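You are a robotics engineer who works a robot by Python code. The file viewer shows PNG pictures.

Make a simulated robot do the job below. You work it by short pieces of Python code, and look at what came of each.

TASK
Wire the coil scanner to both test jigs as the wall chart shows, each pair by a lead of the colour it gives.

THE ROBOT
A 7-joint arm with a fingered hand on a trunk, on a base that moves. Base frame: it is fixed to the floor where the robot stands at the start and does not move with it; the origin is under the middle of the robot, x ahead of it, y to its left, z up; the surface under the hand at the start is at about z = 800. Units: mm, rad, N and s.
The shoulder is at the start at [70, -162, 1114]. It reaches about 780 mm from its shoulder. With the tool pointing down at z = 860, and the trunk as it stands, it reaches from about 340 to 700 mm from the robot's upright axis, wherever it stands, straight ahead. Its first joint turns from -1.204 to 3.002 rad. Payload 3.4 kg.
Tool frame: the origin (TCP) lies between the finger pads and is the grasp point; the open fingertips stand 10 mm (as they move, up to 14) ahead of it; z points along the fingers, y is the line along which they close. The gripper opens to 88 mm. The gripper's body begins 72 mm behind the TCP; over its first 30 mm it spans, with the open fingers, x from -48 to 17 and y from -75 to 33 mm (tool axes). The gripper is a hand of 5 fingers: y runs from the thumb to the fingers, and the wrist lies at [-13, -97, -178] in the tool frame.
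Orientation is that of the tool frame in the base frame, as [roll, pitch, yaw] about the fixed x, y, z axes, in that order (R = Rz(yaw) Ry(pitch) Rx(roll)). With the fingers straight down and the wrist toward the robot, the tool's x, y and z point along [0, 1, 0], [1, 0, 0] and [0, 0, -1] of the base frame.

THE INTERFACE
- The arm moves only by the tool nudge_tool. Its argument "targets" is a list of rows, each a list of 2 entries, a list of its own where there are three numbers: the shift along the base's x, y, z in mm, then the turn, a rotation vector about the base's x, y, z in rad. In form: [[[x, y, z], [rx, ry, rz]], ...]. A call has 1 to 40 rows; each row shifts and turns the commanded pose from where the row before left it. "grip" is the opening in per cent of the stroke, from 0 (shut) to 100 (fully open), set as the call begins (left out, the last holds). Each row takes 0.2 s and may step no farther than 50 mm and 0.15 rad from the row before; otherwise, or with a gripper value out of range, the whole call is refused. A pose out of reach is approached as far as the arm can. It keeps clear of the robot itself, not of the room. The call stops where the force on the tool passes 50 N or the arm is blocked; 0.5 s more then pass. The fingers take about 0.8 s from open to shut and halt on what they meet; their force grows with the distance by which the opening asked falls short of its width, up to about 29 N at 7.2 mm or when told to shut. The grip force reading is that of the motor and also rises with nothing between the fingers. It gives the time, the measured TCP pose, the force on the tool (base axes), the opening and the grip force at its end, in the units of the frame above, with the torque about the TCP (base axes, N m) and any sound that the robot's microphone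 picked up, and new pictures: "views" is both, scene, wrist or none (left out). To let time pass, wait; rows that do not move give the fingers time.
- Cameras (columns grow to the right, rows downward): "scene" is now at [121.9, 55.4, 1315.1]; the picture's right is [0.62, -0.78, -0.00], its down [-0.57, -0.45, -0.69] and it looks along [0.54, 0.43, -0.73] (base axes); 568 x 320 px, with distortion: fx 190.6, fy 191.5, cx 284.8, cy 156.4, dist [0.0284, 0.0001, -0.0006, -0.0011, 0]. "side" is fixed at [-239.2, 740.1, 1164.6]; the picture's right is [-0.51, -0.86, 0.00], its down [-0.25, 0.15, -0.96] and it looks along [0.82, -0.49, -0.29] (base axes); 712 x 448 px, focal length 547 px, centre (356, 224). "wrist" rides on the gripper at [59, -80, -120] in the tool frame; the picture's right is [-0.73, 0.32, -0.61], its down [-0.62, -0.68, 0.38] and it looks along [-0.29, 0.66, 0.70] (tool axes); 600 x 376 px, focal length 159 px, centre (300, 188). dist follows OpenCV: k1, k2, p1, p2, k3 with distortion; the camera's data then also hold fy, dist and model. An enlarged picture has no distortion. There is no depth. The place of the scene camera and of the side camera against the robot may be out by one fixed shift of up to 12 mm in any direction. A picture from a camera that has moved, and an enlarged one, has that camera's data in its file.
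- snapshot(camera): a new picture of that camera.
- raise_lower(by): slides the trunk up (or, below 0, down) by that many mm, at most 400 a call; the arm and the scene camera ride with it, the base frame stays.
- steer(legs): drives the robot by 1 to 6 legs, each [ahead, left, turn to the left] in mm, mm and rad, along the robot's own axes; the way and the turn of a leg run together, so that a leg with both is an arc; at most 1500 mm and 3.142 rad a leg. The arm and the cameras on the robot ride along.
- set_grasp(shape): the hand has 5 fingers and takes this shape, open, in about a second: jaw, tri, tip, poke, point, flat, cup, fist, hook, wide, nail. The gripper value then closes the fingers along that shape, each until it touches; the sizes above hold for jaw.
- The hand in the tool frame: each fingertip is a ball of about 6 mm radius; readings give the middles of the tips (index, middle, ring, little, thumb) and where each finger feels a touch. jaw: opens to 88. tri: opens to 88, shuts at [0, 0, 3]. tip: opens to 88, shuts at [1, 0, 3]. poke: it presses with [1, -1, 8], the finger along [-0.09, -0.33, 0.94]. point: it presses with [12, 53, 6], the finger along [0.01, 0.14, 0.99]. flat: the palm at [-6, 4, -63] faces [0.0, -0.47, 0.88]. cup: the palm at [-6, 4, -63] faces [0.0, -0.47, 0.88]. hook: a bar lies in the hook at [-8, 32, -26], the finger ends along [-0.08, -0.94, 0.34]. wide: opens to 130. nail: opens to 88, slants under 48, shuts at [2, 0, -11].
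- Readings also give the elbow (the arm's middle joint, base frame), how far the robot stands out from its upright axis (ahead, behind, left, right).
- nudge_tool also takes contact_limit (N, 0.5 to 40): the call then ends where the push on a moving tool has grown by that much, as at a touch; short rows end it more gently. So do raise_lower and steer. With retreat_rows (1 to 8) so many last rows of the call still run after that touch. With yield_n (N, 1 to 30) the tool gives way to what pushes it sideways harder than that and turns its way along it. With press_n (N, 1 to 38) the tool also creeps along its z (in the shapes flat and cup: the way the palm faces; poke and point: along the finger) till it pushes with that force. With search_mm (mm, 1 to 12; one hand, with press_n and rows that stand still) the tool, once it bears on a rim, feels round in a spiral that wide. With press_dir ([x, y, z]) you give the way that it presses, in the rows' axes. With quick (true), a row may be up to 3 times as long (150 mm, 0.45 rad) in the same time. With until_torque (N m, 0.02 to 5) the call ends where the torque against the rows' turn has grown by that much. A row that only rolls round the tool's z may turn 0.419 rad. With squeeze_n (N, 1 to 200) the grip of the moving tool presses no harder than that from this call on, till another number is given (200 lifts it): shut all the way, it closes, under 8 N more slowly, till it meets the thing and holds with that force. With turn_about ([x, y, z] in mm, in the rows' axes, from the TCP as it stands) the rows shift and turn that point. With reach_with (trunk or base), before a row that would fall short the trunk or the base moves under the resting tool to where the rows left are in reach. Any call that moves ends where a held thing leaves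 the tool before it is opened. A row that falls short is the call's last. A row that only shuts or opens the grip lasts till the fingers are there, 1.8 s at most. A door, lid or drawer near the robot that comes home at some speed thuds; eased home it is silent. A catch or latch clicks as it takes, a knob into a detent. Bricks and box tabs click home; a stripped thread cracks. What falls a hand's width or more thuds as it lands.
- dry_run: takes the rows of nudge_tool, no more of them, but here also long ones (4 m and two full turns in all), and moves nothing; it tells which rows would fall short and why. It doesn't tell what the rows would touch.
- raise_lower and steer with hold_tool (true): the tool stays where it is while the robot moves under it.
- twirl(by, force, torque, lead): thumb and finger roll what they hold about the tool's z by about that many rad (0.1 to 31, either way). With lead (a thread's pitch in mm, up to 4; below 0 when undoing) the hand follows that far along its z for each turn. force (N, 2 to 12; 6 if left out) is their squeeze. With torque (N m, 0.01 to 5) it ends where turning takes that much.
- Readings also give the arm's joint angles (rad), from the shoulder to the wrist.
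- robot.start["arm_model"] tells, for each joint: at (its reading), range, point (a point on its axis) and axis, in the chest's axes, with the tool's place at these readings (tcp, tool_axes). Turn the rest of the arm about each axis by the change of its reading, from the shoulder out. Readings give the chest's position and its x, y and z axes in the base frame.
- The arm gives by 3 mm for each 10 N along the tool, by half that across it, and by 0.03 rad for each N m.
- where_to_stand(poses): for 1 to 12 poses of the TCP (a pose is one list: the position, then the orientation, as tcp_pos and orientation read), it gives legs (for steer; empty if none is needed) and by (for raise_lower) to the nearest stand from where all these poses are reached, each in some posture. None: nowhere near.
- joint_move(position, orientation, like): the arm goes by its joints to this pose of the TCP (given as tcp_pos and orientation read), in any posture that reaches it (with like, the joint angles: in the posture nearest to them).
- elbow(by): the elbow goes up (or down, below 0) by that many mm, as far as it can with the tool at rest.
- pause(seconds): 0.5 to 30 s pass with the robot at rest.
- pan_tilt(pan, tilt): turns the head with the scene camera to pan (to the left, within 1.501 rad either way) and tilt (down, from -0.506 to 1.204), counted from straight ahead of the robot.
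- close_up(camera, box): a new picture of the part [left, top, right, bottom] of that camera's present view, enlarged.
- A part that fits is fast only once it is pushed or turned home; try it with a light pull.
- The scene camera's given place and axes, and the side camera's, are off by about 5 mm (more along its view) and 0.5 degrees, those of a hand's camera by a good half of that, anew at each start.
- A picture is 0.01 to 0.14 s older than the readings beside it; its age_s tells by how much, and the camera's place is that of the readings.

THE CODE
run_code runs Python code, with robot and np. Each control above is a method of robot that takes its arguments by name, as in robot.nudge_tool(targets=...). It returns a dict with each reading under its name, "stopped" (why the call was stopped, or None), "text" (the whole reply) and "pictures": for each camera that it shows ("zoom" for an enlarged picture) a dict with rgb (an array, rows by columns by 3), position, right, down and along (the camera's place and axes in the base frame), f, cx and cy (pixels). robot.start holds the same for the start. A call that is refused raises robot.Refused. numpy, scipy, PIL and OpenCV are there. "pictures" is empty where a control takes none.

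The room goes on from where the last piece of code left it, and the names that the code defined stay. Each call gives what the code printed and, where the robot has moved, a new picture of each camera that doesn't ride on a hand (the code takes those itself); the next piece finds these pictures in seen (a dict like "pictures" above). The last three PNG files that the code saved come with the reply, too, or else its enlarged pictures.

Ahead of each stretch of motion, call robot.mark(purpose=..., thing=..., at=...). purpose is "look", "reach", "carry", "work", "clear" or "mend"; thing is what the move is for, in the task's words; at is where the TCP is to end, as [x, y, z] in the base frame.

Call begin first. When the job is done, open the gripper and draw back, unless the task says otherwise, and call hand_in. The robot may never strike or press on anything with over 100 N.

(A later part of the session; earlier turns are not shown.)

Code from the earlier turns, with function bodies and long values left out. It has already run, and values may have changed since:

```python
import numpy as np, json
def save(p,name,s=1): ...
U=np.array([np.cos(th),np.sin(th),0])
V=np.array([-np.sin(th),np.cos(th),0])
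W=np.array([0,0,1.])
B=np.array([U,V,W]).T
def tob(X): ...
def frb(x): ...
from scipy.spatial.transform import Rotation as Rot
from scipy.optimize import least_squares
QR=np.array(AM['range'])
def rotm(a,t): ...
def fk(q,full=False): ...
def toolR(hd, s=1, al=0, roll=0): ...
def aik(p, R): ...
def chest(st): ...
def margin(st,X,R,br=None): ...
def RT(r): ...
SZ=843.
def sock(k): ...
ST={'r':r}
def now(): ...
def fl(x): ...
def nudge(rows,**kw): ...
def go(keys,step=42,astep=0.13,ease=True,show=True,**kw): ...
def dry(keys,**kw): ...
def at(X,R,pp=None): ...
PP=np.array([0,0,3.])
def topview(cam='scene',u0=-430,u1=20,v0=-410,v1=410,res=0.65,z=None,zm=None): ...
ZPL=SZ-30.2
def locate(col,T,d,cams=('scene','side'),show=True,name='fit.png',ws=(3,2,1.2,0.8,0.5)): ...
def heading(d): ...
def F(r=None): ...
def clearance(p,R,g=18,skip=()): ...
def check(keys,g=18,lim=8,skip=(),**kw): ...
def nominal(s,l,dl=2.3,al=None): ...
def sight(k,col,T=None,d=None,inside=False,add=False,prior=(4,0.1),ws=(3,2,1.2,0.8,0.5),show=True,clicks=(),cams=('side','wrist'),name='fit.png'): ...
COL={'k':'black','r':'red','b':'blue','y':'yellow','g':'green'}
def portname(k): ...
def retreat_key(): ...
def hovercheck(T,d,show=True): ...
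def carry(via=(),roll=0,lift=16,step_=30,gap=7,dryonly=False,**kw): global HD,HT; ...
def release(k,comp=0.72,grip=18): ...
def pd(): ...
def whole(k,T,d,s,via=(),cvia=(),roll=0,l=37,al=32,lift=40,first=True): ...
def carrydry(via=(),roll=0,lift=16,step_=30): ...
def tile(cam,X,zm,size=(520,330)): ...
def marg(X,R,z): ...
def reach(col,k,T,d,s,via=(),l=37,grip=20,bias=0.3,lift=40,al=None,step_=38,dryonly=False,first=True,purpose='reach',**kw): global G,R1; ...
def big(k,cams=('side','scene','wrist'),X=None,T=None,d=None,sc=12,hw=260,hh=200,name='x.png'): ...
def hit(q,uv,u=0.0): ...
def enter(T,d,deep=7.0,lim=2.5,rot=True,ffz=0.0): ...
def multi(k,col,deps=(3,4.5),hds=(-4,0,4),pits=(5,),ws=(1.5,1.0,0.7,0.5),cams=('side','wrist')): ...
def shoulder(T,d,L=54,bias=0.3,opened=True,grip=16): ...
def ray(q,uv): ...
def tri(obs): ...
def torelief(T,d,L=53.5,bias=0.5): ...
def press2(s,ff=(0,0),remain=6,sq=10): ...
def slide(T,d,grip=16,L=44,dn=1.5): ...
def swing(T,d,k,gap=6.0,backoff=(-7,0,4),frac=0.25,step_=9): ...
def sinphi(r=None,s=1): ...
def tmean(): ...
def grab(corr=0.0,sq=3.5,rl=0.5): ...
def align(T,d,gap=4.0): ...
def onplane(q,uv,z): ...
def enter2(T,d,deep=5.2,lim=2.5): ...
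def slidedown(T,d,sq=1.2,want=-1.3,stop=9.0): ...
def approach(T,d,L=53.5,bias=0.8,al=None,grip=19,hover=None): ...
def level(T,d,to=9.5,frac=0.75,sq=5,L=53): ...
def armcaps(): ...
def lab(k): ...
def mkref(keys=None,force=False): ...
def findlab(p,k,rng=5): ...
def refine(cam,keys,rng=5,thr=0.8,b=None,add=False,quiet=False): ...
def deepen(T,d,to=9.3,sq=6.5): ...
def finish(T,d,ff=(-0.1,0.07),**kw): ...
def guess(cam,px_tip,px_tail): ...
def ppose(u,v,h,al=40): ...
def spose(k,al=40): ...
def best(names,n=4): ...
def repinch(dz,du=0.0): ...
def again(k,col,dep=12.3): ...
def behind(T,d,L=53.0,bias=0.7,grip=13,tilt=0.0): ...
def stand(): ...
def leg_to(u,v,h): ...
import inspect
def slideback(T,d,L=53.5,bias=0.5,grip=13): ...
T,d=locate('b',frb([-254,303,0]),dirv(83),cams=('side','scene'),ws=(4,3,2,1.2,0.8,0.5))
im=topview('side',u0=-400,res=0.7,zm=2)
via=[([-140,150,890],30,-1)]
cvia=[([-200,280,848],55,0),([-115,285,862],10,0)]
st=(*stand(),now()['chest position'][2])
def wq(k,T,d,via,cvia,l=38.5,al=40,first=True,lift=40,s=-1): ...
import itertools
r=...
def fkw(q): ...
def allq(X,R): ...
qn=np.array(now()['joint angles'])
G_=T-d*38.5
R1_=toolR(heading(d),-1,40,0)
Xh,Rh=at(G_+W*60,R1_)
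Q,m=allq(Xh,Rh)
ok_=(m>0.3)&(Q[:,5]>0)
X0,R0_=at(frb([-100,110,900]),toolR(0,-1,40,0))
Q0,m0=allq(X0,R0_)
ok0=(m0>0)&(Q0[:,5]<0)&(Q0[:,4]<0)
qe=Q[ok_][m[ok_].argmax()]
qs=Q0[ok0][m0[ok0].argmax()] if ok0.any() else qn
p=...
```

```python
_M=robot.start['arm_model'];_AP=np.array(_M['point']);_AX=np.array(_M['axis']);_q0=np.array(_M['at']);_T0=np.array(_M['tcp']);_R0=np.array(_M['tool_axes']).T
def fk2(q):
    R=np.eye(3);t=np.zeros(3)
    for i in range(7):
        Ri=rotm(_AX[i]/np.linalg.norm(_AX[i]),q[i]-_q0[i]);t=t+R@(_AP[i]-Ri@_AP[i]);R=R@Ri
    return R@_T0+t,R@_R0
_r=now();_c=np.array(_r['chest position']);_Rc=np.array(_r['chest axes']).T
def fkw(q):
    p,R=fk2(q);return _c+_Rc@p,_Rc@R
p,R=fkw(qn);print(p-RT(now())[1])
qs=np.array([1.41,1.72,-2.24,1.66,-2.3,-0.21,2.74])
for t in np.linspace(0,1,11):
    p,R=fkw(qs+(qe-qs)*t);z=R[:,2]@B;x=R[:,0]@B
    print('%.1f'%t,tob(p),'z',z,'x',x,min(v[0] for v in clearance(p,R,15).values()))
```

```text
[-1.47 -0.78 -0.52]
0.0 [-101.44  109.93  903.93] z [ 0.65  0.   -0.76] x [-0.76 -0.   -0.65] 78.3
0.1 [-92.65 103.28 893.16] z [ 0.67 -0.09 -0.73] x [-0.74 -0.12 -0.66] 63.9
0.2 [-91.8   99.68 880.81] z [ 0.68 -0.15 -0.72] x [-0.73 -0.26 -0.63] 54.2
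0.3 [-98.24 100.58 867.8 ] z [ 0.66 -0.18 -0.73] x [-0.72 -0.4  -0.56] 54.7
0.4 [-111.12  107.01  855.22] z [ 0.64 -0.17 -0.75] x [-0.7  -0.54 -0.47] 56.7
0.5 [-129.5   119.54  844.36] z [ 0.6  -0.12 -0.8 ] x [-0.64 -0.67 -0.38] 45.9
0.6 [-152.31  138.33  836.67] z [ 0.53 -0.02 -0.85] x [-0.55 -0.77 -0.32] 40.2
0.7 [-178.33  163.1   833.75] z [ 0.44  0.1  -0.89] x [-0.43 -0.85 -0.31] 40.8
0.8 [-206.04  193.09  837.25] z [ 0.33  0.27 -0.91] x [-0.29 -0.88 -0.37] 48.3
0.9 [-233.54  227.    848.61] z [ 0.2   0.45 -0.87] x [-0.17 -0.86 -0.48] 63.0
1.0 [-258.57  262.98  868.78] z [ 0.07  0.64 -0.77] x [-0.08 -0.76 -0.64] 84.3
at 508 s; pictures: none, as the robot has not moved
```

```python
def ikn(X,R,q):
    q=np.array(q,float)
    def res(x):
        p,R_=fkw(x);return np.r_[(p-X)/100,Rot.from_matrix(R_@R.T).as_rotvec(),(x-q)*0.01]
    return least_squares(res,q).x
res_=[]
for z0,z1 in ((900,866),(915,890),(930,900)):
    qa=ikn(*at(frb([-100,120,z0]),toolR(0,-1,40,0)),qs);qb=ikn(*at(frb([-258,265,z1]),R1_),qe)
    for ts in ((0.0,0.25,0.5,0.75),(0.1,0.45,0.75),(0.15,0.5),(0.3,0.6)):
        for zmin in (0,885):
            vv=[]
            for t in ts:
                p,R=fkw(qa+(qb-qa)*t);x=tob(p+R@PP);x[2]=max(x[2],zmin);vv.append((x,R,-1))
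            r=wq('C',T,d,vv,cvia);res_.append((vv,r['text']));print(len(res_)-1,z0,z1,ts,zmin,[int(x[0][2]) for x in vv],r['text'][:120].replace('\n',' '))
```

```text
0 900 866 (0.0, 0.25, 0.5, 0.75) 0 [900, 870, 842, 833] would fall short: row 3 (row 3: the arm can't take that pose from this posture; short by 3.0 mm and 0.035 rad; another p
1 900 866 (0.0, 0.25, 0.5, 0.75) 885 [900, 885, 885, 885] would fall short: row 6, 7, 8, 9, 10, 11, 12 (row 6: joint 1, 5 at its end (1 is at the shoulder); short by 62.0 mm and 
2 900 866 (0.1, 0.45, 0.75) 0 [888, 847, 833] would fall short: row 3, 4, 5, 6, 7, 8, 9, 10, 11 (row 3: joint 7 at its end (1 is at the shoulder); short by 37.0 mm an
3 900 866 (0.1, 0.45, 0.75) 885 [888, 885, 885] would fall short: row 5, 6, 7, 8, 9, 10, 11 (row 5: joint 1, 5 at its end (1 is at the shoulder); short by 63.0 mm and 0
4 900 866 (0.15, 0.5) 0 [883, 842] would fall short: row 4, 5, 6, 7, 8, 9, 10 (row 4: joint 1, 5 at its end (1 is at the shoulder); short by 116.0 mm and 0
5 900 866 (0.15, 0.5) 885 [885, 885] would fall short: row 4, 5, 6, 7, 8, 9, 10 (row 4: joint 1 at its end (1 is at the shoulder); short by 77.0 mm and 0.436
6 900 866 (0.3, 0.6) 0 [864, 835] would fall short: row 2, 3, 4, 5, 6, 7 (row 2: joint 3, 7 at its end (1 is at the shoulder); short by 43.0 mm and 0.297 
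7 900 866 (0.3, 0.6) 885 [885, 885] would fall short: row 2, 3, 4, 5, 6, 7 (row 2: joint 3, 7 at its end (1 is at the shoulder); short by 56.0 mm and 0.349 
8 915 890 (0.0, 0.25, 0.5, 0.75) 0 [914, 885, 857, 851] would fall short: row 6, 7, 8, 9, 10, 11, 12 (row 6: joint 1, 5 at its end (1 is at the shoulder); short by 93.0 mm and 
9 915 890 (0.0, 0.25, 0.5, 0.75) 885 [914, 885, 885, 885] would fall short: row 6, 7, 8, 9, 10, 11, 12 (row 6: joint 1, 5 at its end (1 is at the shoulder); short by 61.0 mm and 
10 915 890 (0.1, 0.45, 0.75) 0 [904, 861, 851] would fall short: row 5, 6, 7, 8, 9, 10, 11 (row 5: joint 1, 5 at its end (1 is at the shoulder); short by 93.0 mm and 0
11 915 890 (0.1, 0.45, 0.75) 885 [904, 885, 885] would fall short: row 5, 6, 7, 8, 9, 10, 11 (row 5: joint 1, 5 at its end (1 is at the shoulder); short by 61.0 mm and 0
12 915 890 (0.15, 0.5) 0 [898, 857] would fall short: row 3, 4, 5, 6, 7, 8, 9, 10 (row 3: the arm can't take that pose from this posture; short by 49.0 mm a
13 915 890 (0.15, 0.5) 885 [898, 885] would fall short: row 4, 5, 6, 7, 8, 9, 10 (row 4: joint 1 at its end (1 is at the shoulder); short by 76.0 mm and 0.436
14 915 890 (0.3, 0.6) 0 [879, 850] would fall short: row 2, 3, 4, 5, 6, 7 (row 2: joint 3, 7 at its end (1 is at the shoulder); short by 48.0 mm and 0.279 
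15 915 890 (0.3, 0.6) 885 [885, 885] would fall short: row 2, 3, 4, 5, 6, 7 (row 2: joint 3, 7 at its end (1 is at the shoulder); short by 56.0 mm and 0.332 
16 930 900 (0.0, 0.25, 0.5, 0.75) 0 [929, 896, 865, 858] would fall short: row 2 (row 2: joint 3, 7 at its end (1 is at the shoulder); short by 69.0 mm and 0.035 rad; another po
17 930 900 (0.0, 0.25, 0.5, 0.75) 885 [929, 896, 885, 885] would fall short: row 2 (row 2: joint 3, 7 at its end (1 is at the shoulder); short by 69.0 mm and 0.035 rad; another po
18 930 900 (0.1, 0.45, 0.75) 0 [917, 870, 858] would fall short: row 2, 5, 6, 7, 8, 9, 10, 11 (row 2: joint 3, 7 at its end (1 is at the shoulder); short by 61.0 mm an
19 930 900 (0.1, 0.45, 0.75) 885 [917, 885, 885] would fall short: row 2, 5, 6, 7, 8, 9, 10, 11 (row 2: joint 3, 7 at its end (1 is at the shoulder); short by 61.0 mm an
20 930 900 (0.15, 0.5) 0 [911, 865] would fall short: row 2 (row 2: joint 3, 7 at its end (1 is at the shoulder); short by 51.0 mm and 0.14 rad; another pos
21 930 900 (0.15, 0.5) 885 [911, 885] would fall short: row 2 (row 2: joint 3, 7 at its end (1 is at the shoulder); short by 51.0 mm and 0.14 rad; another pos
22 930 900 (0.3, 0.6) 0 [889, 858] would fall short: row 2, 3, 4, 5, 6, 7 (row 2: joint 3, 7 at its end (1 is at the shoulder); short by 58.0 mm and 0.297 
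23 930 900 (0.3, 0.6) 885 [889, 885] would fall short: row 2, 3, 4, 5, 6, 7 (row 2: joint 3, 7 at its end (1 is at the shoulder); short by 58.0 mm and 0.297
at 508 s; pictures: scene, side
```

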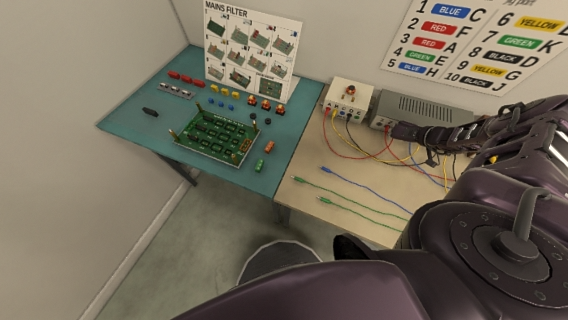

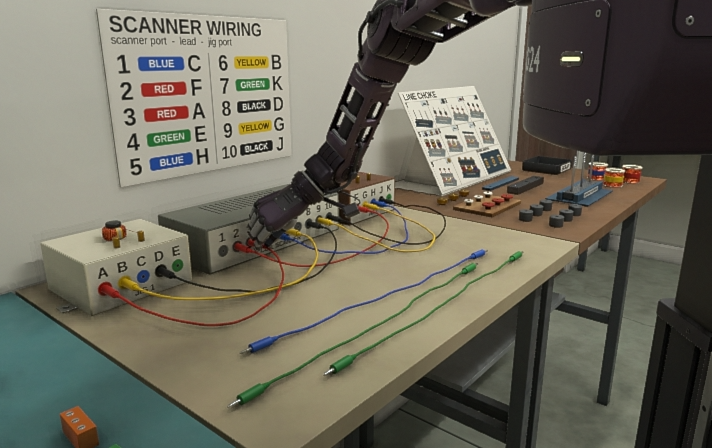

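```python
def fam(st,X,R):
    c_,Rc=chest(st);Q,E=aik(Rc.T@(X-c_),Rc.T@R)
    if len(Q)==0:return {}
    m=np.minimum(Q-QR[:,0],QR[:,1]-Q).min(1);m=np.minimum(m,(Q[:,3]-0.3));m=np.minimum(m,(E[:,2]+c_[2]-930)/200);m=np.minimum(m,(np.hypot(E[:,0]-30,E[:,1])-200)/200)
    out={}
    for nm,sel in (('up+',(Q[:,1]>0.3)&(Q[:,5]>0)),('up-',(Q[:,1]>0.3)&(Q[:,5]<0))):
        if sel.any():
            i=np.where(sel,m,-99).argmax();out[nm]=(round(m[i],2),Q[i].round(2))
    return out
for z in (1255,1350,1440,1150):
  for al in (40,32):
    for P in ((-280,-30,-108),(-280,-30,-95),(-310,-60,-105)):
        print(z,al,P,fam((*st[:3],z),*ppose(*P,al=al)))
```

```text
1255 40 (-280, -30, -108) {'up+': (np.float64(-0.03), array([ 1.21,  1.27, -2.6 ,  1.93, -2.66,  1.42, -0.91])), 'up-': (np.float64(-0.03), array([ 1.21,  1.27, -2.6 ,  1.93,  0.48, -1.42,  2.23]))}
1255 40 (-280, -30, -95) {'up+': (np.float64(0.13), array([-0.69,  0.33,  0.42,  1.99,  2.73,  1.28, -2.57])), 'up-': (np.float64(0.14), array([-0.69,  0.33,  0.42,  1.99, -0.41, -1.28,  0.57]))}
1255 40 (-310, -60, -105) {'up+': (np.float64(0.04), array([-0.74,  0.32,  0.45,  1.99,  2.75,  1.37, -2.45])), 'up-': (np.float64(0.04), array([-0.74,  0.32,  0.45,  1.99, -0.39, -1.37,  0.69]))}
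1255 32 (-280, -30, -108) {'up+': (np.float64(0.04), array([ 0.88,  1.44, -2.18,  1.98, -2.83,  1.37, -0.95])), 'up-': (np.float64(0.04), array([ 0.88,  1.44, -2.18,  1.98,  0.32, -1.37,  2.19]))}
1255 32 (-280, -30, -95) {'up+': (np.float64(-0.03), array([-0.74,  0.33,  0.5 ,  2.02,  2.89,  1.19, -2.55])), 'up-': (np.float64(0.23), array([-0.74,  0.33,  0.5 ,  2.02, -0.25, -1.19,  0.59]))}
1255 32 (-310, -60, -105) {'up+': (np.float64(-0.03), array([-0.8 ,  0.32,  0.52,  2.02,  2.89,  1.27, -2.42])), 'up-': (np.float64(0.15), array([-0.8 ,  0.32,  0.52,  2.02, -0.25, -1.27,  0.73]))}
1350 40 (-280, -30, -108) {'up+': (np.float64(0.18), array([ 0.8 ,  1.01, -2.37,  1.52, -2.6 ,  1.24, -0.83])), 'up-': (np.float64(0.18), array([ 0.8 ,  1.01, -2.37,  1.52,  0.54, -1.24,  2.32]))}
1350 40 (-280, -30, -95) {'up+': (np.float64(0.28), array([-0.57,  0.35,  0.24,  1.58,  2.59,  1.08, -2.3 ])), 'up-': (np.float64(0.33), array([-0.57,  0.35,  0.24,  1.58, -0.56, -1.08,  0.85]))}
1350 40 (-310, -60, -105) {'up+': (np.float64(0.26), array([-0.59,  0.3 ,  0.33,  1.58,  2.6 ,  1.14, -2.25])), 'up-': (np.float64(0.27), array([-0.59,  0.3 ,  0.33,  1.58, -0.54, -1.14,  0.89]))}
1350 32 (-280, -30, -108) {'up+': (np.float64(0.14), array([-0.52,  0.33,  0.34,  1.59,  2.72,  1.15, -2.25])), 'up-': (np.float64(0.26), array([-0.52,  0.33,  0.34,  1.59, -0.42, -1.15,  0.9 ]))}
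1350 32 (-280, -30, -95) {'up+': (np.float64(0.16), array([-0.61,  0.31,  0.36,  1.62,  2.71,  0.94, -2.37])), 'up-': (np.float64(0.44), array([-0.63,  0.37,  0.3 ,  1.62, -0.42, -0.97,  0.85]))}
1350 32 (-310, -60, -105) {'up+': (np.float64(0.14), array([-0.66,  0.31,  0.38,  1.63,  2.72,  1.03, -2.24])), 'up-': (np.float64(0.38), array([-0.66,  0.31,  0.38,  1.63, -0.42, -1.03,  0.9 ]))}
1440 40 (-280, -30, -108) {'up+': (np.float64(0.35), array([ 0.5 ,  0.73, -2.2 ,  0.95, -2.51,  1.01, -0.92])), 'up-': (np.float64(0.39), array([-0.24,  0.38,  0.04,  0.95, -0.6 , -1.02,  1.23]))}
1440 40 (-280, -30, -95) {'up+': (np.float64(0.42), array([-0.34,  0.41, -0.02,  1.03,  2.44,  0.9 , -1.91])), 'up-': (np.float64(0.47), array([-0.33,  0.45, -0.1 ,  1.03, -0.65, -0.93,  1.28]))}
1440 40 (-310, -60, -105) {'up+': (np.float64(0.37), array([-0.37,  0.37,  0.08,  1.03,  2.49,  0.96, -1.88])), 'up-': (np.float64(0.43), array([-0.38,  0.41, -0.  ,  1.03, -0.6 , -0.98,  1.3 ]))}
1440 32 (-280, -30, -108) {'up+': (np.float64(0.33), array([-0.31,  0.32,  0.24,  1.06,  2.53,  0.88, -2.  ])), 'up-': (np.float64(0.46), array([-0.33,  0.44,  0.01,  1.06, -0.48, -0.95,  1.3 ]))}
1440 32 (-280, -30, -95) {'up+': (np.float64(0.37), array([-0.4 ,  0.35,  0.18,  1.11,  2.47,  0.73, -2.01])), 'up-': (np.float64(0.56), array([-0.41,  0.51, -0.12,  1.11, -0.55, -0.84,  1.36]))}
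1440 32 (-310, -60, -105) {'up+': (np.float64(0.34), array([-0.44,  0.31,  0.27,  1.11,  2.5 ,  0.79, -1.98])), 'up-': (np.float64(0.52), array([-0.46,  0.47, -0.02,  1.11, -0.5 , -0.89,  1.39]))}
1150 40 (-280, -30, -108) {'up+': (np.float64(0.09), array([-1.01,  2.07, -0.41,  2.27, -2.56,  1.33, -0.75])), 'up-': (np.float64(0.09), array([-1.01,  2.07, -0.41,  2.27,  0.58, -1.33,  2.4 ]))}
1150 40 (-280, -30, -95) {'up+': (np.float64(0.02), array([-1.1 ,  2.1 , -0.47,  2.34, -2.83,  1.39, -0.69])), 'up-': (np.float64(0.06), array([ 1.51,  0.34,  2.5 ,  2.34,  0.24, -1.11, -2.89]))}
1150 40 (-310, -60, -105) {'up+': (np.float64(0.06), array([-1.08,  2.07, -0.54,  2.34, -2.76,  1.35, -0.58])), 'up-': (np.float64(0.11), array([ 1.42,  0.32,  2.46,  2.34,  0.22, -1.02, -2.68]))}
1150 32 (-280, -30, -108) {'up+': (np.float64(0.15), array([-0.76,  2.  , -0.63,  2.31, -2.72,  1.27, -0.72])), 'up-': (np.float64(0.21), array([-0.94,  2.12, -0.57,  2.31,  0.42, -1.2 ,  2.58]))}
1150 32 (-280, -30, -95) {'up+': (np.float64(-0.13), array([ 2.75,  1.27,  2.16,  2.35, -2.99,  1.34, -0.94])), 'up-': (np.float64(0.16), array([ 1.47,  0.35,  2.41,  2.35,  0.03, -1.19, -2.66]))}
1150 32 (-310, -60, -105) {'up+': (np.float64(-0.07), array([ 2.85,  1.28,  1.99,  2.36, -2.93,  1.34, -0.83])), 'up-': (np.float64(0.16), array([ 1.36,  0.34,  2.38,  2.36,  0.01, -1.14, -2.44]))}
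at 508 s; pictures: none, as the robot has not moved
```

```python
PL=[('bL',ppose(-258,265,84)),('C',spose('C')),('bR',ppose(-280,-30,-105)),('1',spose('1')),('gL',ppose(-332,343,90)),('E',spose('E')),('gR',ppose(-305,-40,-105)),('4',spose('4'))]
def mm(st_,P):
    f_=fam(st_,*P);return tuple(f_[k][0] if k in f_ else -9 for k in ('up+','up-'))
for z in (1255,1280,1300,1320,1340,1360):
    print(z,[(n,)+tuple(float(x) for x in mm((*st[:3],z),P)) for n,P in PL])
best_=[]
for u_ in (-690,-710,-750):
  for v_ in (200,235,280,330):
    for h_ in (10,25,42.5,60):
      for z in (1255,1300,1340):
        ms=[mm((u_,v_,h_,z),P) for n,P in PL]
        best_.append((min(max(m) for m in ms),min(m[1] for m in ms),min(m[0] for m in ms),u_,v_,h_,z))
for i in (0,1,2):
    print(i);[print(np.round(b,2)) for b in sorted(best_,key=lambda b:-b[i])[:6]]
```

```text
1255 [('bL', 0.49, 0.13), ('C', 0.92, 0.95), ('bR', -0.03, -0.03), ('1', 0.84, 0.8), ('gL', 0.68, 0.33), ('E', 0.94, 0.93), ('gR', -0.01, -0.01), ('4', 0.57, 0.57)]
1280 [('bL', 0.47, 0.07), ('C', 0.84, 0.84), ('bR', 0.02, 0.02), ('1', 0.72, 0.72), ('gL', 0.67, 0.28), ('E', 0.84, 0.84), ('gR', 0.04, 0.04), ('4', 0.42, 0.42)]
1300 [('bL', 0.45, 0.05), ('C', 0.75, 0.75), ('bR', 0.1, 0.1), ('1', 0.62, 0.62), ('gL', 0.69, 0.23), ('E', 0.74, 0.74), ('gR', 0.09, 0.09), ('4', 0.24, 0.24)]
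1320 [('bL', 0.41, 0.08), ('C', 0.63, 0.63), ('bR', 0.14, 0.14), ('1', 0.48, 0.48), ('gL', 0.66, 0.18), ('E', 0.63, 0.63), ('gR', 0.13, 0.13), ('4', -9.0, -9.0)]
1340 [('bL', 0.36, 0.09), ('C', 0.5, 0.5), ('bR', 0.19, 0.19), ('1', 0.31, 0.31), ('gL', 0.63, 0.12), ('E', 0.49, 0.49), ('gR', 0.17, 0.17), ('4', -9.0, -9.0)]
1360 [('bL', 0.29, 0.14), ('C', 0.31, 0.31), ('bR', 0.24, 0.24), ('1', -9.0, -9.0), ('gL', 0.6, 0.08), ('E', 0.3, 0.3), ('gR', 0.21, 0.21), ('4', -9.0, -9.0)]
0
[   0.16    0.12   -0.04 -690.    280.     60.   1255.  ]
[   0.14    0.11    0.14 -690.    280.     42.5  1300.  ]
[   0.13    0.13    0.09 -690.    235.     60.   1300.  ]
[   0.13    0.05    0.12 -690.    330.     25.   1255.  ]
[   0.12    0.12    0.12 -710.    200.     60.   1300.  ]
[   0.11    0.07    0.06 -710.    280.     42.5  1255.  ]
1
[   0.13    0.13    0.09 -690.    235.     60.   1300.  ]
[   0.16    0.12   -0.04 -690.    280.     60.   1255.  ]
[   0.12    0.12    0.12 -710.    200.     60.   1300.  ]
[   0.14    0.11    0.14 -690.    280.     42.5  1300.  ]
[   0.09    0.09    0.09 -690.    200.     60.   1340.  ]
[   0.08    0.08    0.08 -690.    200.     60.   1300.  ]
2
[   0.14    0.11    0.14 -690.    280.     42.5  1300.  ]
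[   0.13    0.05    0.12 -690.    330.     25.   1255.  ]
[   0.12    0.12    0.12 -710.    200.     60.   1300.  ]
[   0.11    0.04    0.11 -750.    200.     60.   1255.  ]
[   0.09    0.09    0.09 -690.    200.     60.   1340.  ]
[   0.13    0.13    0.09 -690.    235.     60.   1300.  ]
at 508 s; pictures: none, as the robot has not moved
```

```python
def reachj(col,k,T,d,free,like,l=38.5,al=40,zj=80,grip=20):
    G_=T-d*l;G_[2]=ZPL;R_=toolR(heading(d),-1,al,0)
    keys=[retreat_key(),at(frb(free[0]),toolR(free[1],-1,al,0))]
    check(keys,g=15,lim=6,step=45,astep=0.14)
    if not dry(keys,step=45,astep=0.14).startswith('every'): return False
    robot.mark(purpose='reach',thing='%s lead, plug for %s'%(COL[col],portname(k)),at=fl(at(G_+W*2,R_)[0]))
    go(keys,step=45,astep=0.14,grip=grip)
    X,_=at(G_+W*zj,R_);q=np.array(now()['joint angles']);qb=ikn(X,R_,like)
    zz=[(tob(fkw(q+(qb-q)*t)[0]).round(),min(v[0] for v in clearance(*fkw(q+(qb-q)*t),20).values())) for t in np.linspace(0,1,9)]
    print(q,qb);print(zz)
    if min(z[1] for z in zz)<25 or min(z[0][2] for z in zz)<842: print('joint path too low');return False
    r=robot.joint_move(position=fl(X),orientation=fl(Rot.from_matrix(R_).as_euler('xyz')),like=fl(qb))
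    print(r['stopped'],r['joint angles'],r['time'],r['chest position'],(np.array(r['tcp_pos'])-X)@B)
    return True
ok=reachj('b','C',T,d,([-125,135,912],-10),qe,zj=85)
if ok:
    r=whole('C',T,d,-1,cvia=cvia,al=40,l=38.5,first=False)
    if r['text'].startswith('every'):
        reach('b','C',T,d,-1,step_=45,al=40,l=38.5,first=False)
        c=hovercheck(T,d);print(c)
```

```text
clear: {'plug3': (4.2, 'thumb', 0.06), 'plug2': (5.0, 'index', 0.06)} | every row is in reach
go 5 rows; err [-2.66 -2.78 -1.2 ] [ 0.13  0.33 -0.37] F [ 0.57 -0.51  0.6 ] gap 17.6 0.1 q [ 1.36  1.73 -2.21  1.91 -0.67 -0.3   1.22] cz 1264.6 stop None
[ 1.36  1.73 -2.21  1.91 -0.67 -0.3   1.22] [ 1.25  1.38 -2.    1.63 -0.51  0.95  0.11]
[(array([-130.,  134.,  904.]), 99.0), (array([-140.,  154.,  893.]), 99.0), (array([-152.,  173.,  885.]), 97.7), (array([-167.,  192.,  879.]), 91.5), (array([-183.,  209.,  876.]), 88.6), (array([-201.,  225.,  876.]), 89.1), (array([-219.,  240.,  879.]), 92.8), (array([-239.,  253.,  885.]), 99.0), (array([-259.,  264.,  894.]), 99.0)]
None [1.236, 1.358, -2.016, 1.609, -0.492, 0.935, 0.082] 512.0 [-53.5, 345.8, 1263.3] [ 0.77  1.45 -0.95]
whole: 7 rows; would fall short: row 6, 7 (row 6: joint 6 at its end (1 is at the shoulder); short by 14.0 mm and 0.035 rad; no clear posture reaches the last pose from here; it does with the base 71.0 mm ahead and -71.0 to the left; it does with the tool turned by [0.157, -0.367, -0.332] rad about the base axes; with reach_with the robot looks for a place from which the rows are in reach)
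at 512 s; pictures: scene, side
```

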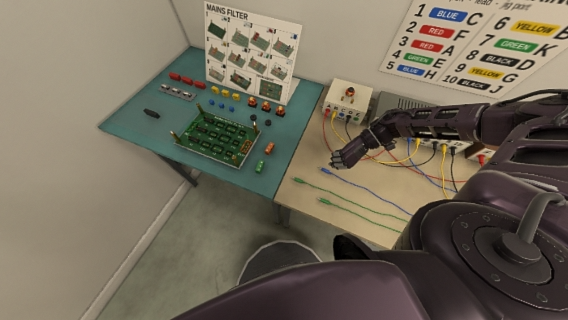

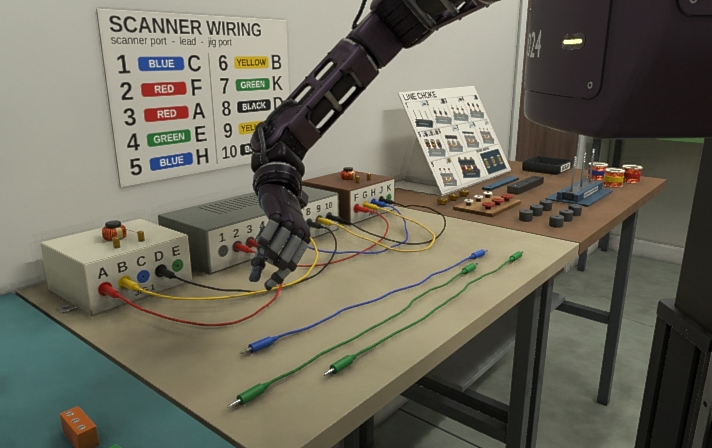

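```python
print(sock('C'),tob(sock('C')),sock('3'),SZ,ZPL)
print(wq('C',T,d,[],cvia,first=False)['text'])
```

```text
[602.92 617.52 836.75] [  0.   285.   836.75] [670.49 418.69 836.75] 836.7502747624899 806.5502747624898
would fall short: row 6, 7 (row 6: joint 6 at its end (1 is at the shoulder); short by 14.0 mm and 0.035 rad; no clear posture reaches the last pose from here; it does with the base 71.0 mm ahead and -71.0 to the left; it does with the tool turned by [0.157, -0.367, -0.332] rad about the base axes; with reach_with the robot looks for a place from which the rows are in reach)
fingertips at the last pose, as now bent (base frame): [[412.0, 691.0, 819.0], [437.0, 679.0, 857.0], [437.0, 686.0, 872.0], [436.0, 690.0, 881.0], [439.0, 703.0, 821.0]]
at 512 s; pictures: scene, side
```

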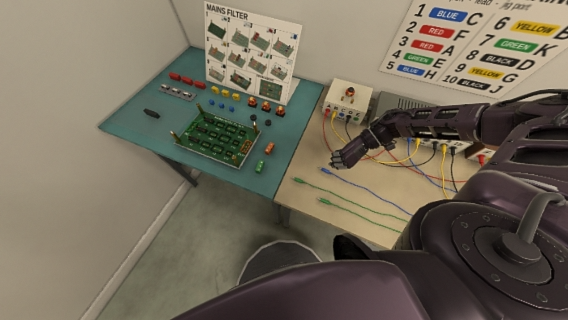

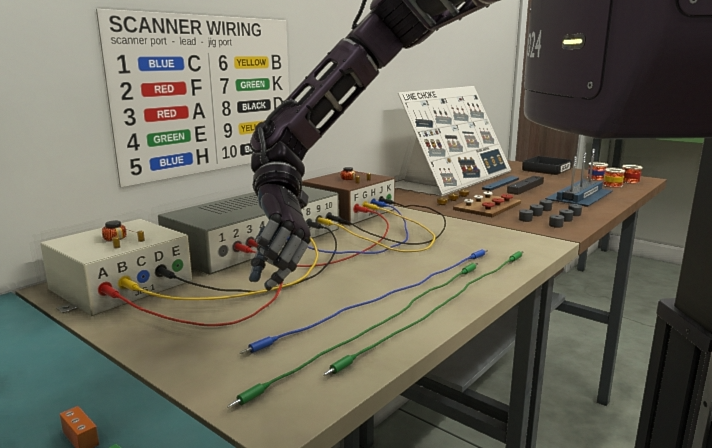

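```python
r=robot.snapshot(camera='wrist');print(r.keys())
if 'tcp_pos' not in r: r=robot.pause(seconds=0.5)
ST['r']=r;print(tob(now()['tcp_pos']))
src=inspect.getsource(reachj).replace("    print(r['stopped'],r['joint angles']","    ST['r']=r;print(r['stopped'],r['joint angles']")
exec(src)
r=whole('C',T,d,-1,cvia=cvia,al=40,l=38.5,first=False)
if r['text'].startswith('every'):
    reach('b','C',T,d,-1,step_=45,al=40,l=38.5,first=False)
    c=hovercheck(T,d);print(c)
```

```text
dict_keys(['stopped', 'text', 'taken', 'pictures'])
[-258.28  265.02  892.7 ]
whole: 7 rows; every row is in reach
clear: {} | every row is in reach
go 3 rows; err [ 2.17 -0.96  0.35] [ 0.4   0.07 -0.01] F [-0.44 -0.38 -1.  ] gap 17.6 0.0 q [ 1.04  1.21 -2.    1.4  -0.32  0.92 -0.15] cz 1257.1 stop None
hover: wrist-vs-fixed lateral -0.7 along 0.6, hd diff -1.2 n [33]; tips lateral off -1.7, height 13.1
-0.3361660274084281
at 514 s; pictures: scene, side, h.png
```

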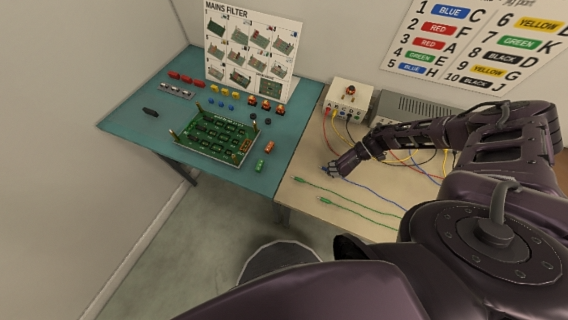

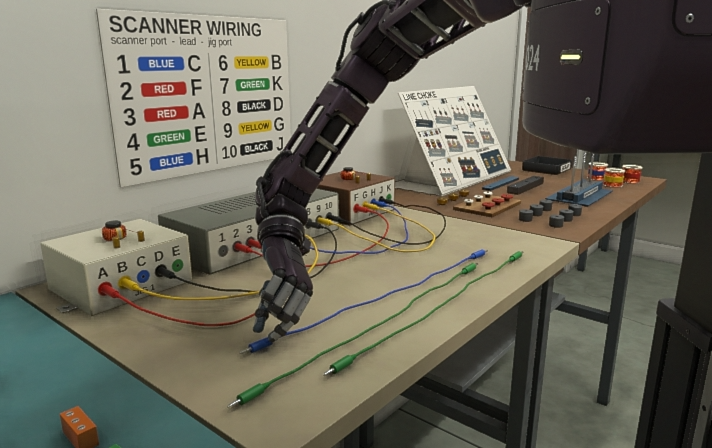

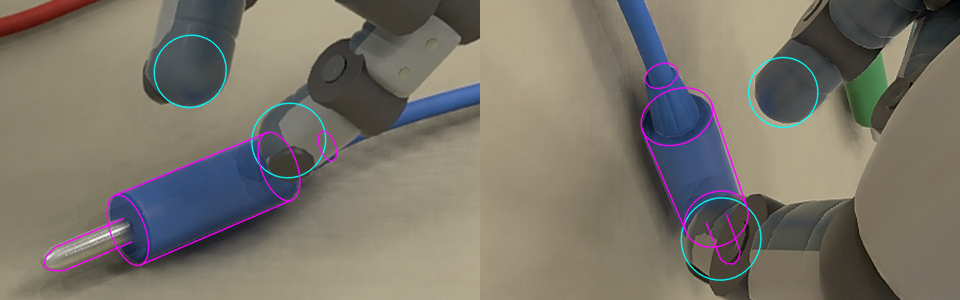

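```python
ok=grab(c,sq=4)
print('grab',ok)
if ok and carrydry(via=cvia,step_=26):
    T,d=carry(via=cvia,lift=13,step_=26)
    if T is not None:
        T,d,ok=enter2(T,d,deep=7.5,lim=3.5)
        print('enter',ok,tob(T))
```

```text
touch down: heights [0.7, 2.2] F [-0.76 -0.38  1.2 ] [[3.4, 15.9, 10.7], None, None, None, None] stop
pinch dist 20.2 gap 7.0 gf 3.0 below [0.1, 2.1] F [-0.88  0.51  0.3 ] [0.1 8.4 3.9] [ -0.5 -11.6   1. ]
grab True
carry+push: 19 every row is in reach
clear: {} | every row is in reach
go 15 rows; err [ 2.05  2.28 -0.13] [ 0.38 -0.22  0.09] F [-0.35  0.22  0.5 ] gap 6.9 3.1 q [ 0.56  1.13 -1.13  1.35  0.61 -0.11 -0.23] cz 1257.1 stop None
held: gap 6.9 [-0.1, 1.7]
wrist marks E(0.8 -0.3) 'D(0.9 -0.4) 'E(0.9 -0.3) corr [ 0.07 -0.81  0.34] res 0.3
sight C: depth -4.72 dv 3.89 dz 2.18 hd 2.8 pitch 2.5 n [20, 22] res 0.08 sd [0.38 0.5  0.39] corr [-0.07 -0.84  0.4 ] | tips to plug axis (out,y,l) (1.29, 0.37, 38.5)
enter: depth by arm 4.5 F [-2.75  0.62  0.8 ] 3.2 [1.4, 2.2] 21.1  t 522.3
wrist marks E(1.6 0.4) 'D(1.7 0.4) 'E(1.6 0.4) corr [ 0.33 -1.56 -0.42] res 0.2
sight C: depth 4.60 dv -0.02 dz 0.24 hd 1.2 pitch 4.7 n [22, 21] res 0.06 sd [0.38 0.17 0.16] corr [ 0.24 -1.56 -0.34] | tips to plug axis (out,y,l) (0.32, 1.74, 38.4)
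enter True [  4.6  284.98 836.99]
at 522 s; pictures: scene, side, fit.png
```

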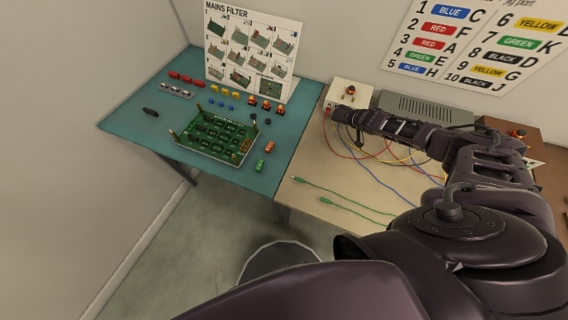

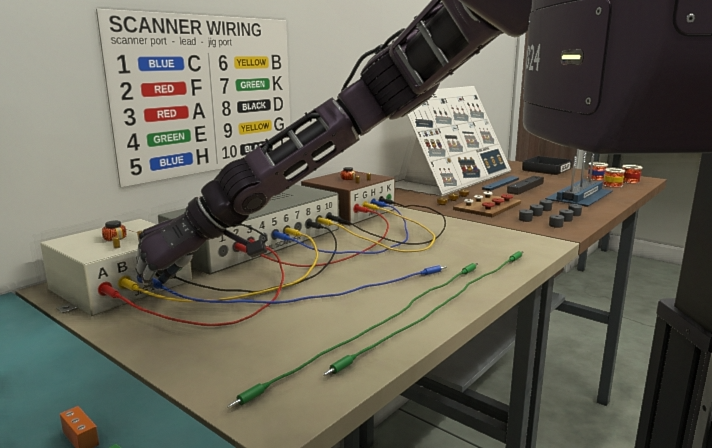

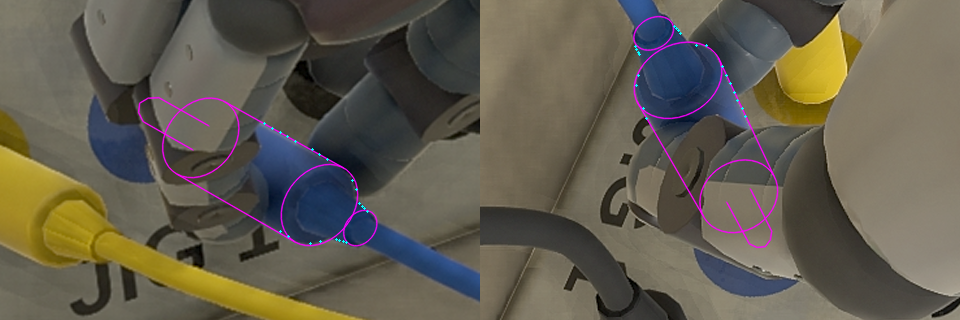

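```python
def deepen2(T,d,to=9.3,sq=6.5):
    k,s=ST['k'],ST['s'];dep=(T-sock(k))@U
    if dep>=7.5: return T,d,True
    f0=max(0,-F()[0]);du=(to-dep)+(4.0-f0)*0.6+0.5;L=ST['l']-3
    up=np.clip(L*(d[2]-0.03),-1,2.0);side=np.clip(L*(d@V)*0.6,-1,1)-0.1
    r=nudge([[fl(np.array([du*0.25,side*0.8,up*0.8])@B.T),[0,0,0]],[fl(np.array([du*0.75,side*0.2,up*0.2])@B.T),[0,0,0]]],squeeze_n=sq)
    print('deepen: up %.1f side %.1f F'%(up,side),F(),'dist %.1f'%pd(),r['gripper_force'],sinphi(s=s))
    good=pd()>15
    T,d=sight(k,ST['col'],T+U*(to-dep)*(0.7 if good else 0.0),U*np.cos(0.04)+W*np.sin(0.04) if good else U*np.cos(0.13)+W*np.sin(0.13),prior=(3,0.1),inside=True,ws=(3,2,1.2,0.8,0.5))
    return T,d,(T-sock(k))@U>7
T,d,ok=deepen2(T,d)
print(ok,tob(T))
```

```text
deepen: up 1.9 side 0.3 F [-5.15  1.01 -0.4 ] dist 18.6 6.7 [0.3, 0.3]
wrist marks E(-1.2 -0.5) 'D(-1.3 -0.6) 'E(-1.2 -0.6) corr [-0.4   1.13  0.64] res 0.4
sight C: depth 9.70 dv -0.02 dz 0.31 hd 0.0 pitch 2.3 n [22, 18] res 0.05 sd [0.41 0.19 0.18] corr [-0.85  1.07  0.76] | tips to plug axis (out,y,l) (3.07, -1.04, 38.7)
True [  9.7  284.98 837.06]
at 523 s; pictures: scene, side, fit.png
```

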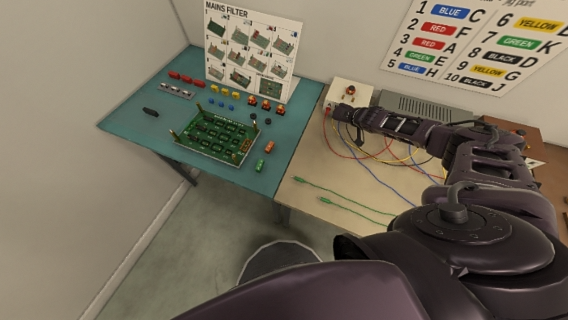

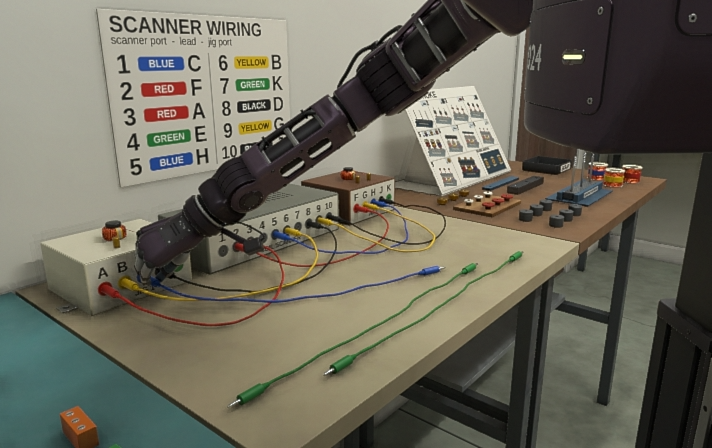

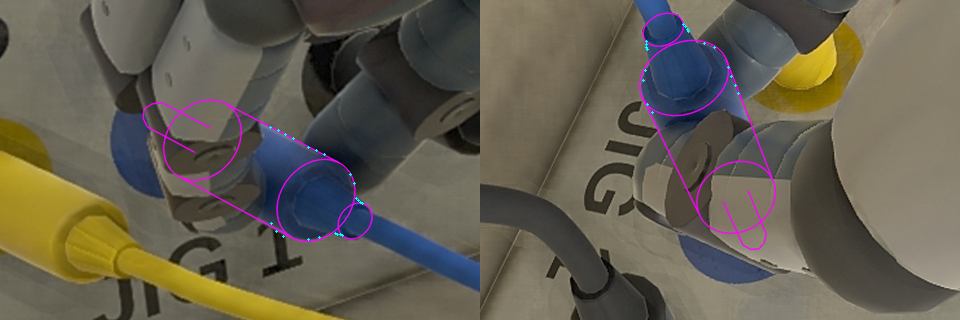

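```python
T,d,ok=finish(T,d)
```

```text
wrist marks E(0.1 -0.7) 'D(0.2 -0.8) 'E(0.2 -0.7) corr [ 0.16 -0.09  0.71] res 0.2
sight C: depth 10.06 dv 0.16 dz 0.26 hd 1.2 pitch 1.8 n [15, 10] res 0.05 sd [0.36 0.21 0.2 ] corr [ 0.17 -0.08  0.72] | tips to plug axis (out,y,l) (0.09, -1.28, 52.0)
to socket axis -1.4 -0.4 trim [-0.5  -0.41  0.07]
relief pinch: dist 13.9 [0.5, -0.4] [-0.38  0.13  0.3 ] 5.0
 push [-7.4   0.61 -0.3 ] [] u -36.4 [-1.3, -0.4] dist 12.3 9.3
 push [-12.39   0.52  -1.8 ] ['heard: snap'] u -34.0 [-0.8, -0.4] dist 12.8 9.7
 home [-11.82   1.27   0.4 ] u -32.4 11.4
snap True seat 15.5 [4]
at 528 s; pictures: scene, side, fit.png, s.png
```

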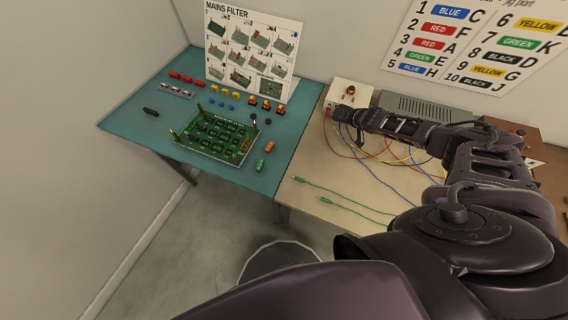

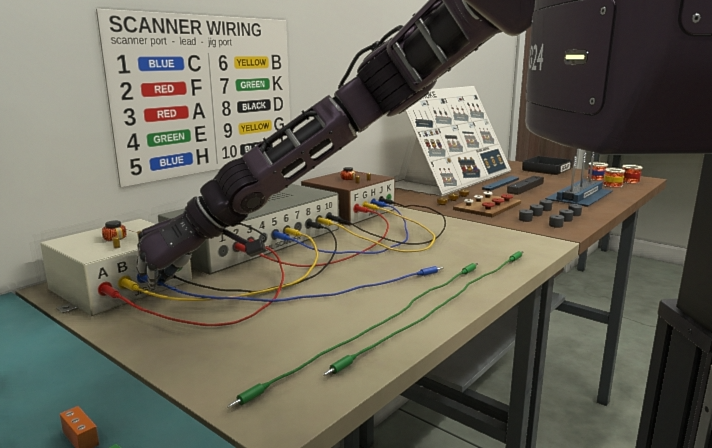

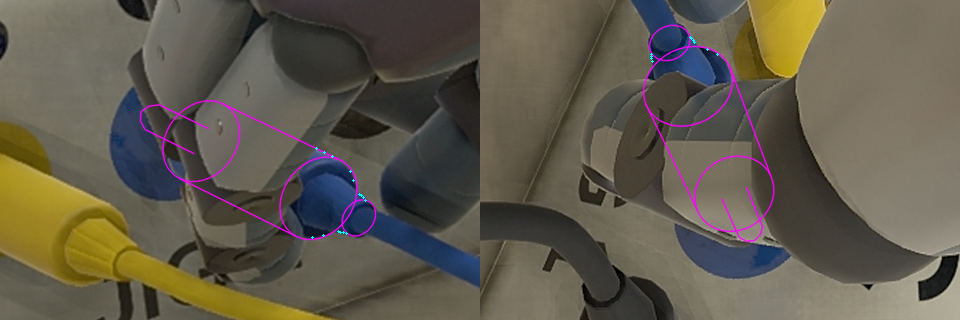

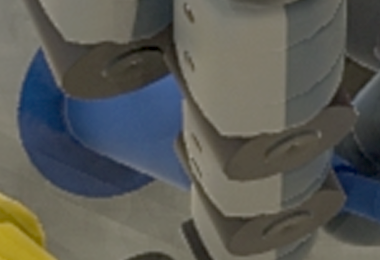

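```python
release('C',comp=0.75,grip=11)
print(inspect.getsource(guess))
T,d=guess('side',(446,268),(420,273))
T,d=locate('b',T,d,cams=('side','scene'),ws=(4,3,2,1.2,0.8,0.5))
print(tob(T),heading(d))
im=topview('side',u0=-400,res=0.7,zm=2);save(im,'t.png')
```

```text
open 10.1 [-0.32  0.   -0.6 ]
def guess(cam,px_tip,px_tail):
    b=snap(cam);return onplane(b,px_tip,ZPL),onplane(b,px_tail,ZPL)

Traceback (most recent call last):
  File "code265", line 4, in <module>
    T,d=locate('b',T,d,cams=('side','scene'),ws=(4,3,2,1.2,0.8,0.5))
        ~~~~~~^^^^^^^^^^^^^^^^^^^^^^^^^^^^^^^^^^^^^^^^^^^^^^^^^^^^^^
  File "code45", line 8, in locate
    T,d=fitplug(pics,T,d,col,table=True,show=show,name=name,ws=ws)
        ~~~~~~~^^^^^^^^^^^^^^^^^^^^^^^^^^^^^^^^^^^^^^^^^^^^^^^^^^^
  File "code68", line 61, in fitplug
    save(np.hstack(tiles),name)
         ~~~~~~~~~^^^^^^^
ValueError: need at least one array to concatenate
at 530 s; pictures: scene, side
```

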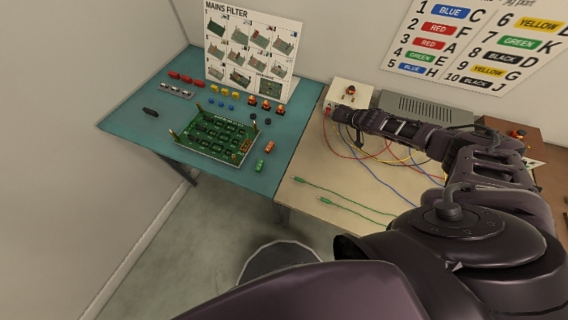

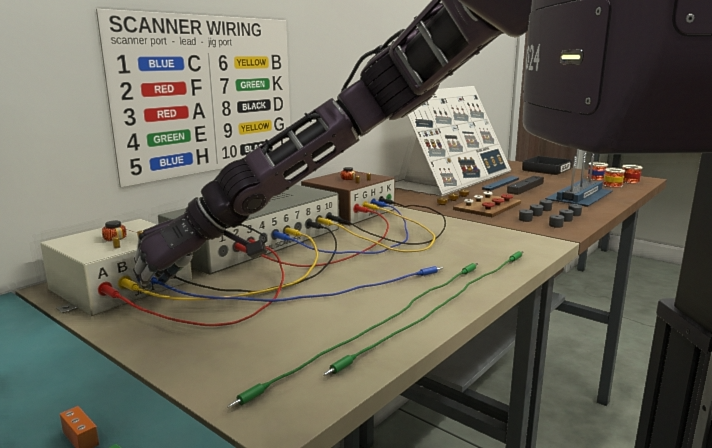

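```python
a_,b_=guess('side',(446,268),(420,273));d=(a_-b_)/np.linalg.norm(a_-b_);print(tob(a_),tob(b_))
T,d=locate('b',b_+d*52,d,cams=('side',),ws=(6,4,3,2,1.2,0.8,0.5))
print(tob(T),heading(d))
im=topview('side',u0=-400,res=0.7,zm=2);save(im,'t.png')
```

```text
[-302.03 -107.12  806.55] [-279.97  -59.26  806.55]
fit tip [-298.23 -104.66  806.55] hd -111.7 pitch 0.0 n [62] med res 0.07 sd [0.08 0.14 0.01]
[-298.23 -104.66  806.55] -111.6505034023659
at 530 s; pictures: fit.png, t.png
```

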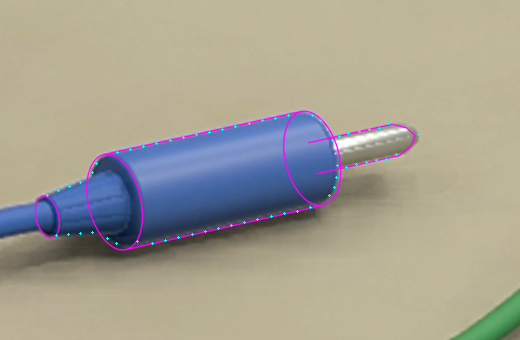

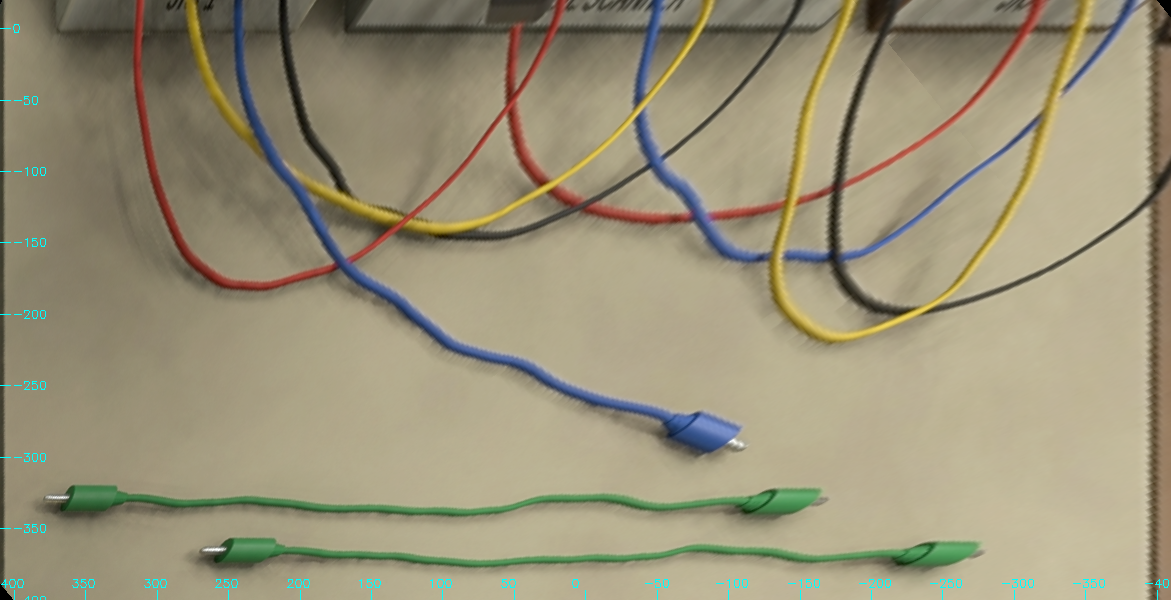

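```python
G_=tob(T-d*38.5);print(G_,now()['joint angles'],now()['chest position'])
for z in (1257,1300,1320,1340,1360):
    for al in (40,35):
        print(z,al,[(h,mm((*st[:3],z),ppose(G_[0],G_[1],h,al=al))) for h in (-111.7,-105)],'1',mm((*st[:3],z),spose('1',al=al)))
for h in (-111.7,-105):
    print(fam((*st[:3],1320),*ppose(G_[0],G_[1],h,al=38)))
cvia=[([-235,-35,846],-85,0),([-175,40,860],-45,0),([-115,118,866],-8,0)]
for via in ([([-130,230,895],-10,-1),([-220,60,890],-70,-1)],[([-150,200,895],-30,-1)]):
    print(wq('1',T,d,via,cvia)['text'][:600])
```

```text
[-284.03  -68.88  806.55] [0.56, 1.105, -1.108, 1.304, 0.604, -0.133, -0.23] [-51.6, 345.5, 1256.1]
1257 40 [(-111.7, (np.float64(0.06), np.float64(0.06))), (-105, (np.float64(0.1), np.float64(0.1)))] 1 (np.float64(0.83), np.float64(0.8))
1257 35 [(-111.7, (np.float64(0.07), np.float64(0.1))), (-105, (np.float64(0.0), np.float64(0.15)))] 1 (np.float64(0.78), np.float64(0.78))
1300 40 [(-111.7, (np.float64(0.15), np.float64(0.15))), (-105, (np.float64(0.15), np.float64(0.19)))] 1 (np.float64(0.62), np.float64(0.62))
1300 35 [(-111.7, (np.float64(0.12), np.float64(0.18))), (-105, (np.float64(0.07), np.float64(0.25)))] 1 (np.float64(0.56), np.float64(0.56))
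1320 40 [(-111.7, (np.float64(0.18), np.float64(0.18))), (-105, (np.float64(0.18), np.float64(0.23)))] 1 (np.float64(0.48), np.float64(0.48))
1320 35 [(-111.7, (np.float64(0.13), np.float64(0.22))), (-105, (np.float64(0.1), np.float64(0.29)))] 1 (np.float64(0.42), np.float64(0.42))
1340 40 [(-111.7, (np.float64(0.21), np.float64(0.21))), (-105, (np.float64(0.21), np.float64(0.28)))] 1 (np.float64(0.31), np.float64(0.31))
1340 35 [(-111.7, (np.float64(0.14), np.float64(0.26))), (-105, (np.float64(0.13), np.float64(0.34)))] 1 (np.float64(0.22), np.float64(0.22))
1360 40 [(-111.7, (np.float64(0.24), np.float64(0.25))), (-105, (np.float64(0.27), np.float64(0.35)))] 1 (-9, -9)
1360 35 [(-111.7, (np.float64(0.18), np.float64(0.31))), (-105, (np.float64(0.18), np.float64(0.4)))] 1 (-9, -9)
{'up+': (np.float64(0.18), array([ 0.8 ,  1.2 , -2.33,  1.64, -2.68,  1.21, -0.83])), 'up-': (np.float64(0.2), array([ 0.8 ,  1.2 , -2.33,  1.64,  0.46, -1.21,  2.31]))}
{'up+': (np.float64(0.15), array([-0.61,  0.34,  0.42,  1.66,  2.72,  1.16, -2.37])), 'up-': (np.float64(0.26), array([-0.61,  0.34,  0.42,  1.66, -0.43, -1.16,  0.77]))}
every row is in reach
fingertips at the last pose, as now bent (base frame): [[637.0, 482.0, 840.0], [622.0, 462.0, 878.0], [628.0, 461.0, 892.0], [632.0, 461.0, 902.0], [646.0, 460.0, 840.0]]
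every row is in reach
fingertips at the last pose, as now bent (base frame): [[637.0, 482.0, 840.0], [621.0, 462.0, 878.0], [628.0, 461.0, 892.0], [632.0, 461.0, 902.0], [645.0, 460.0, 840.0]]
at 530 s; pictures: scene, side
```

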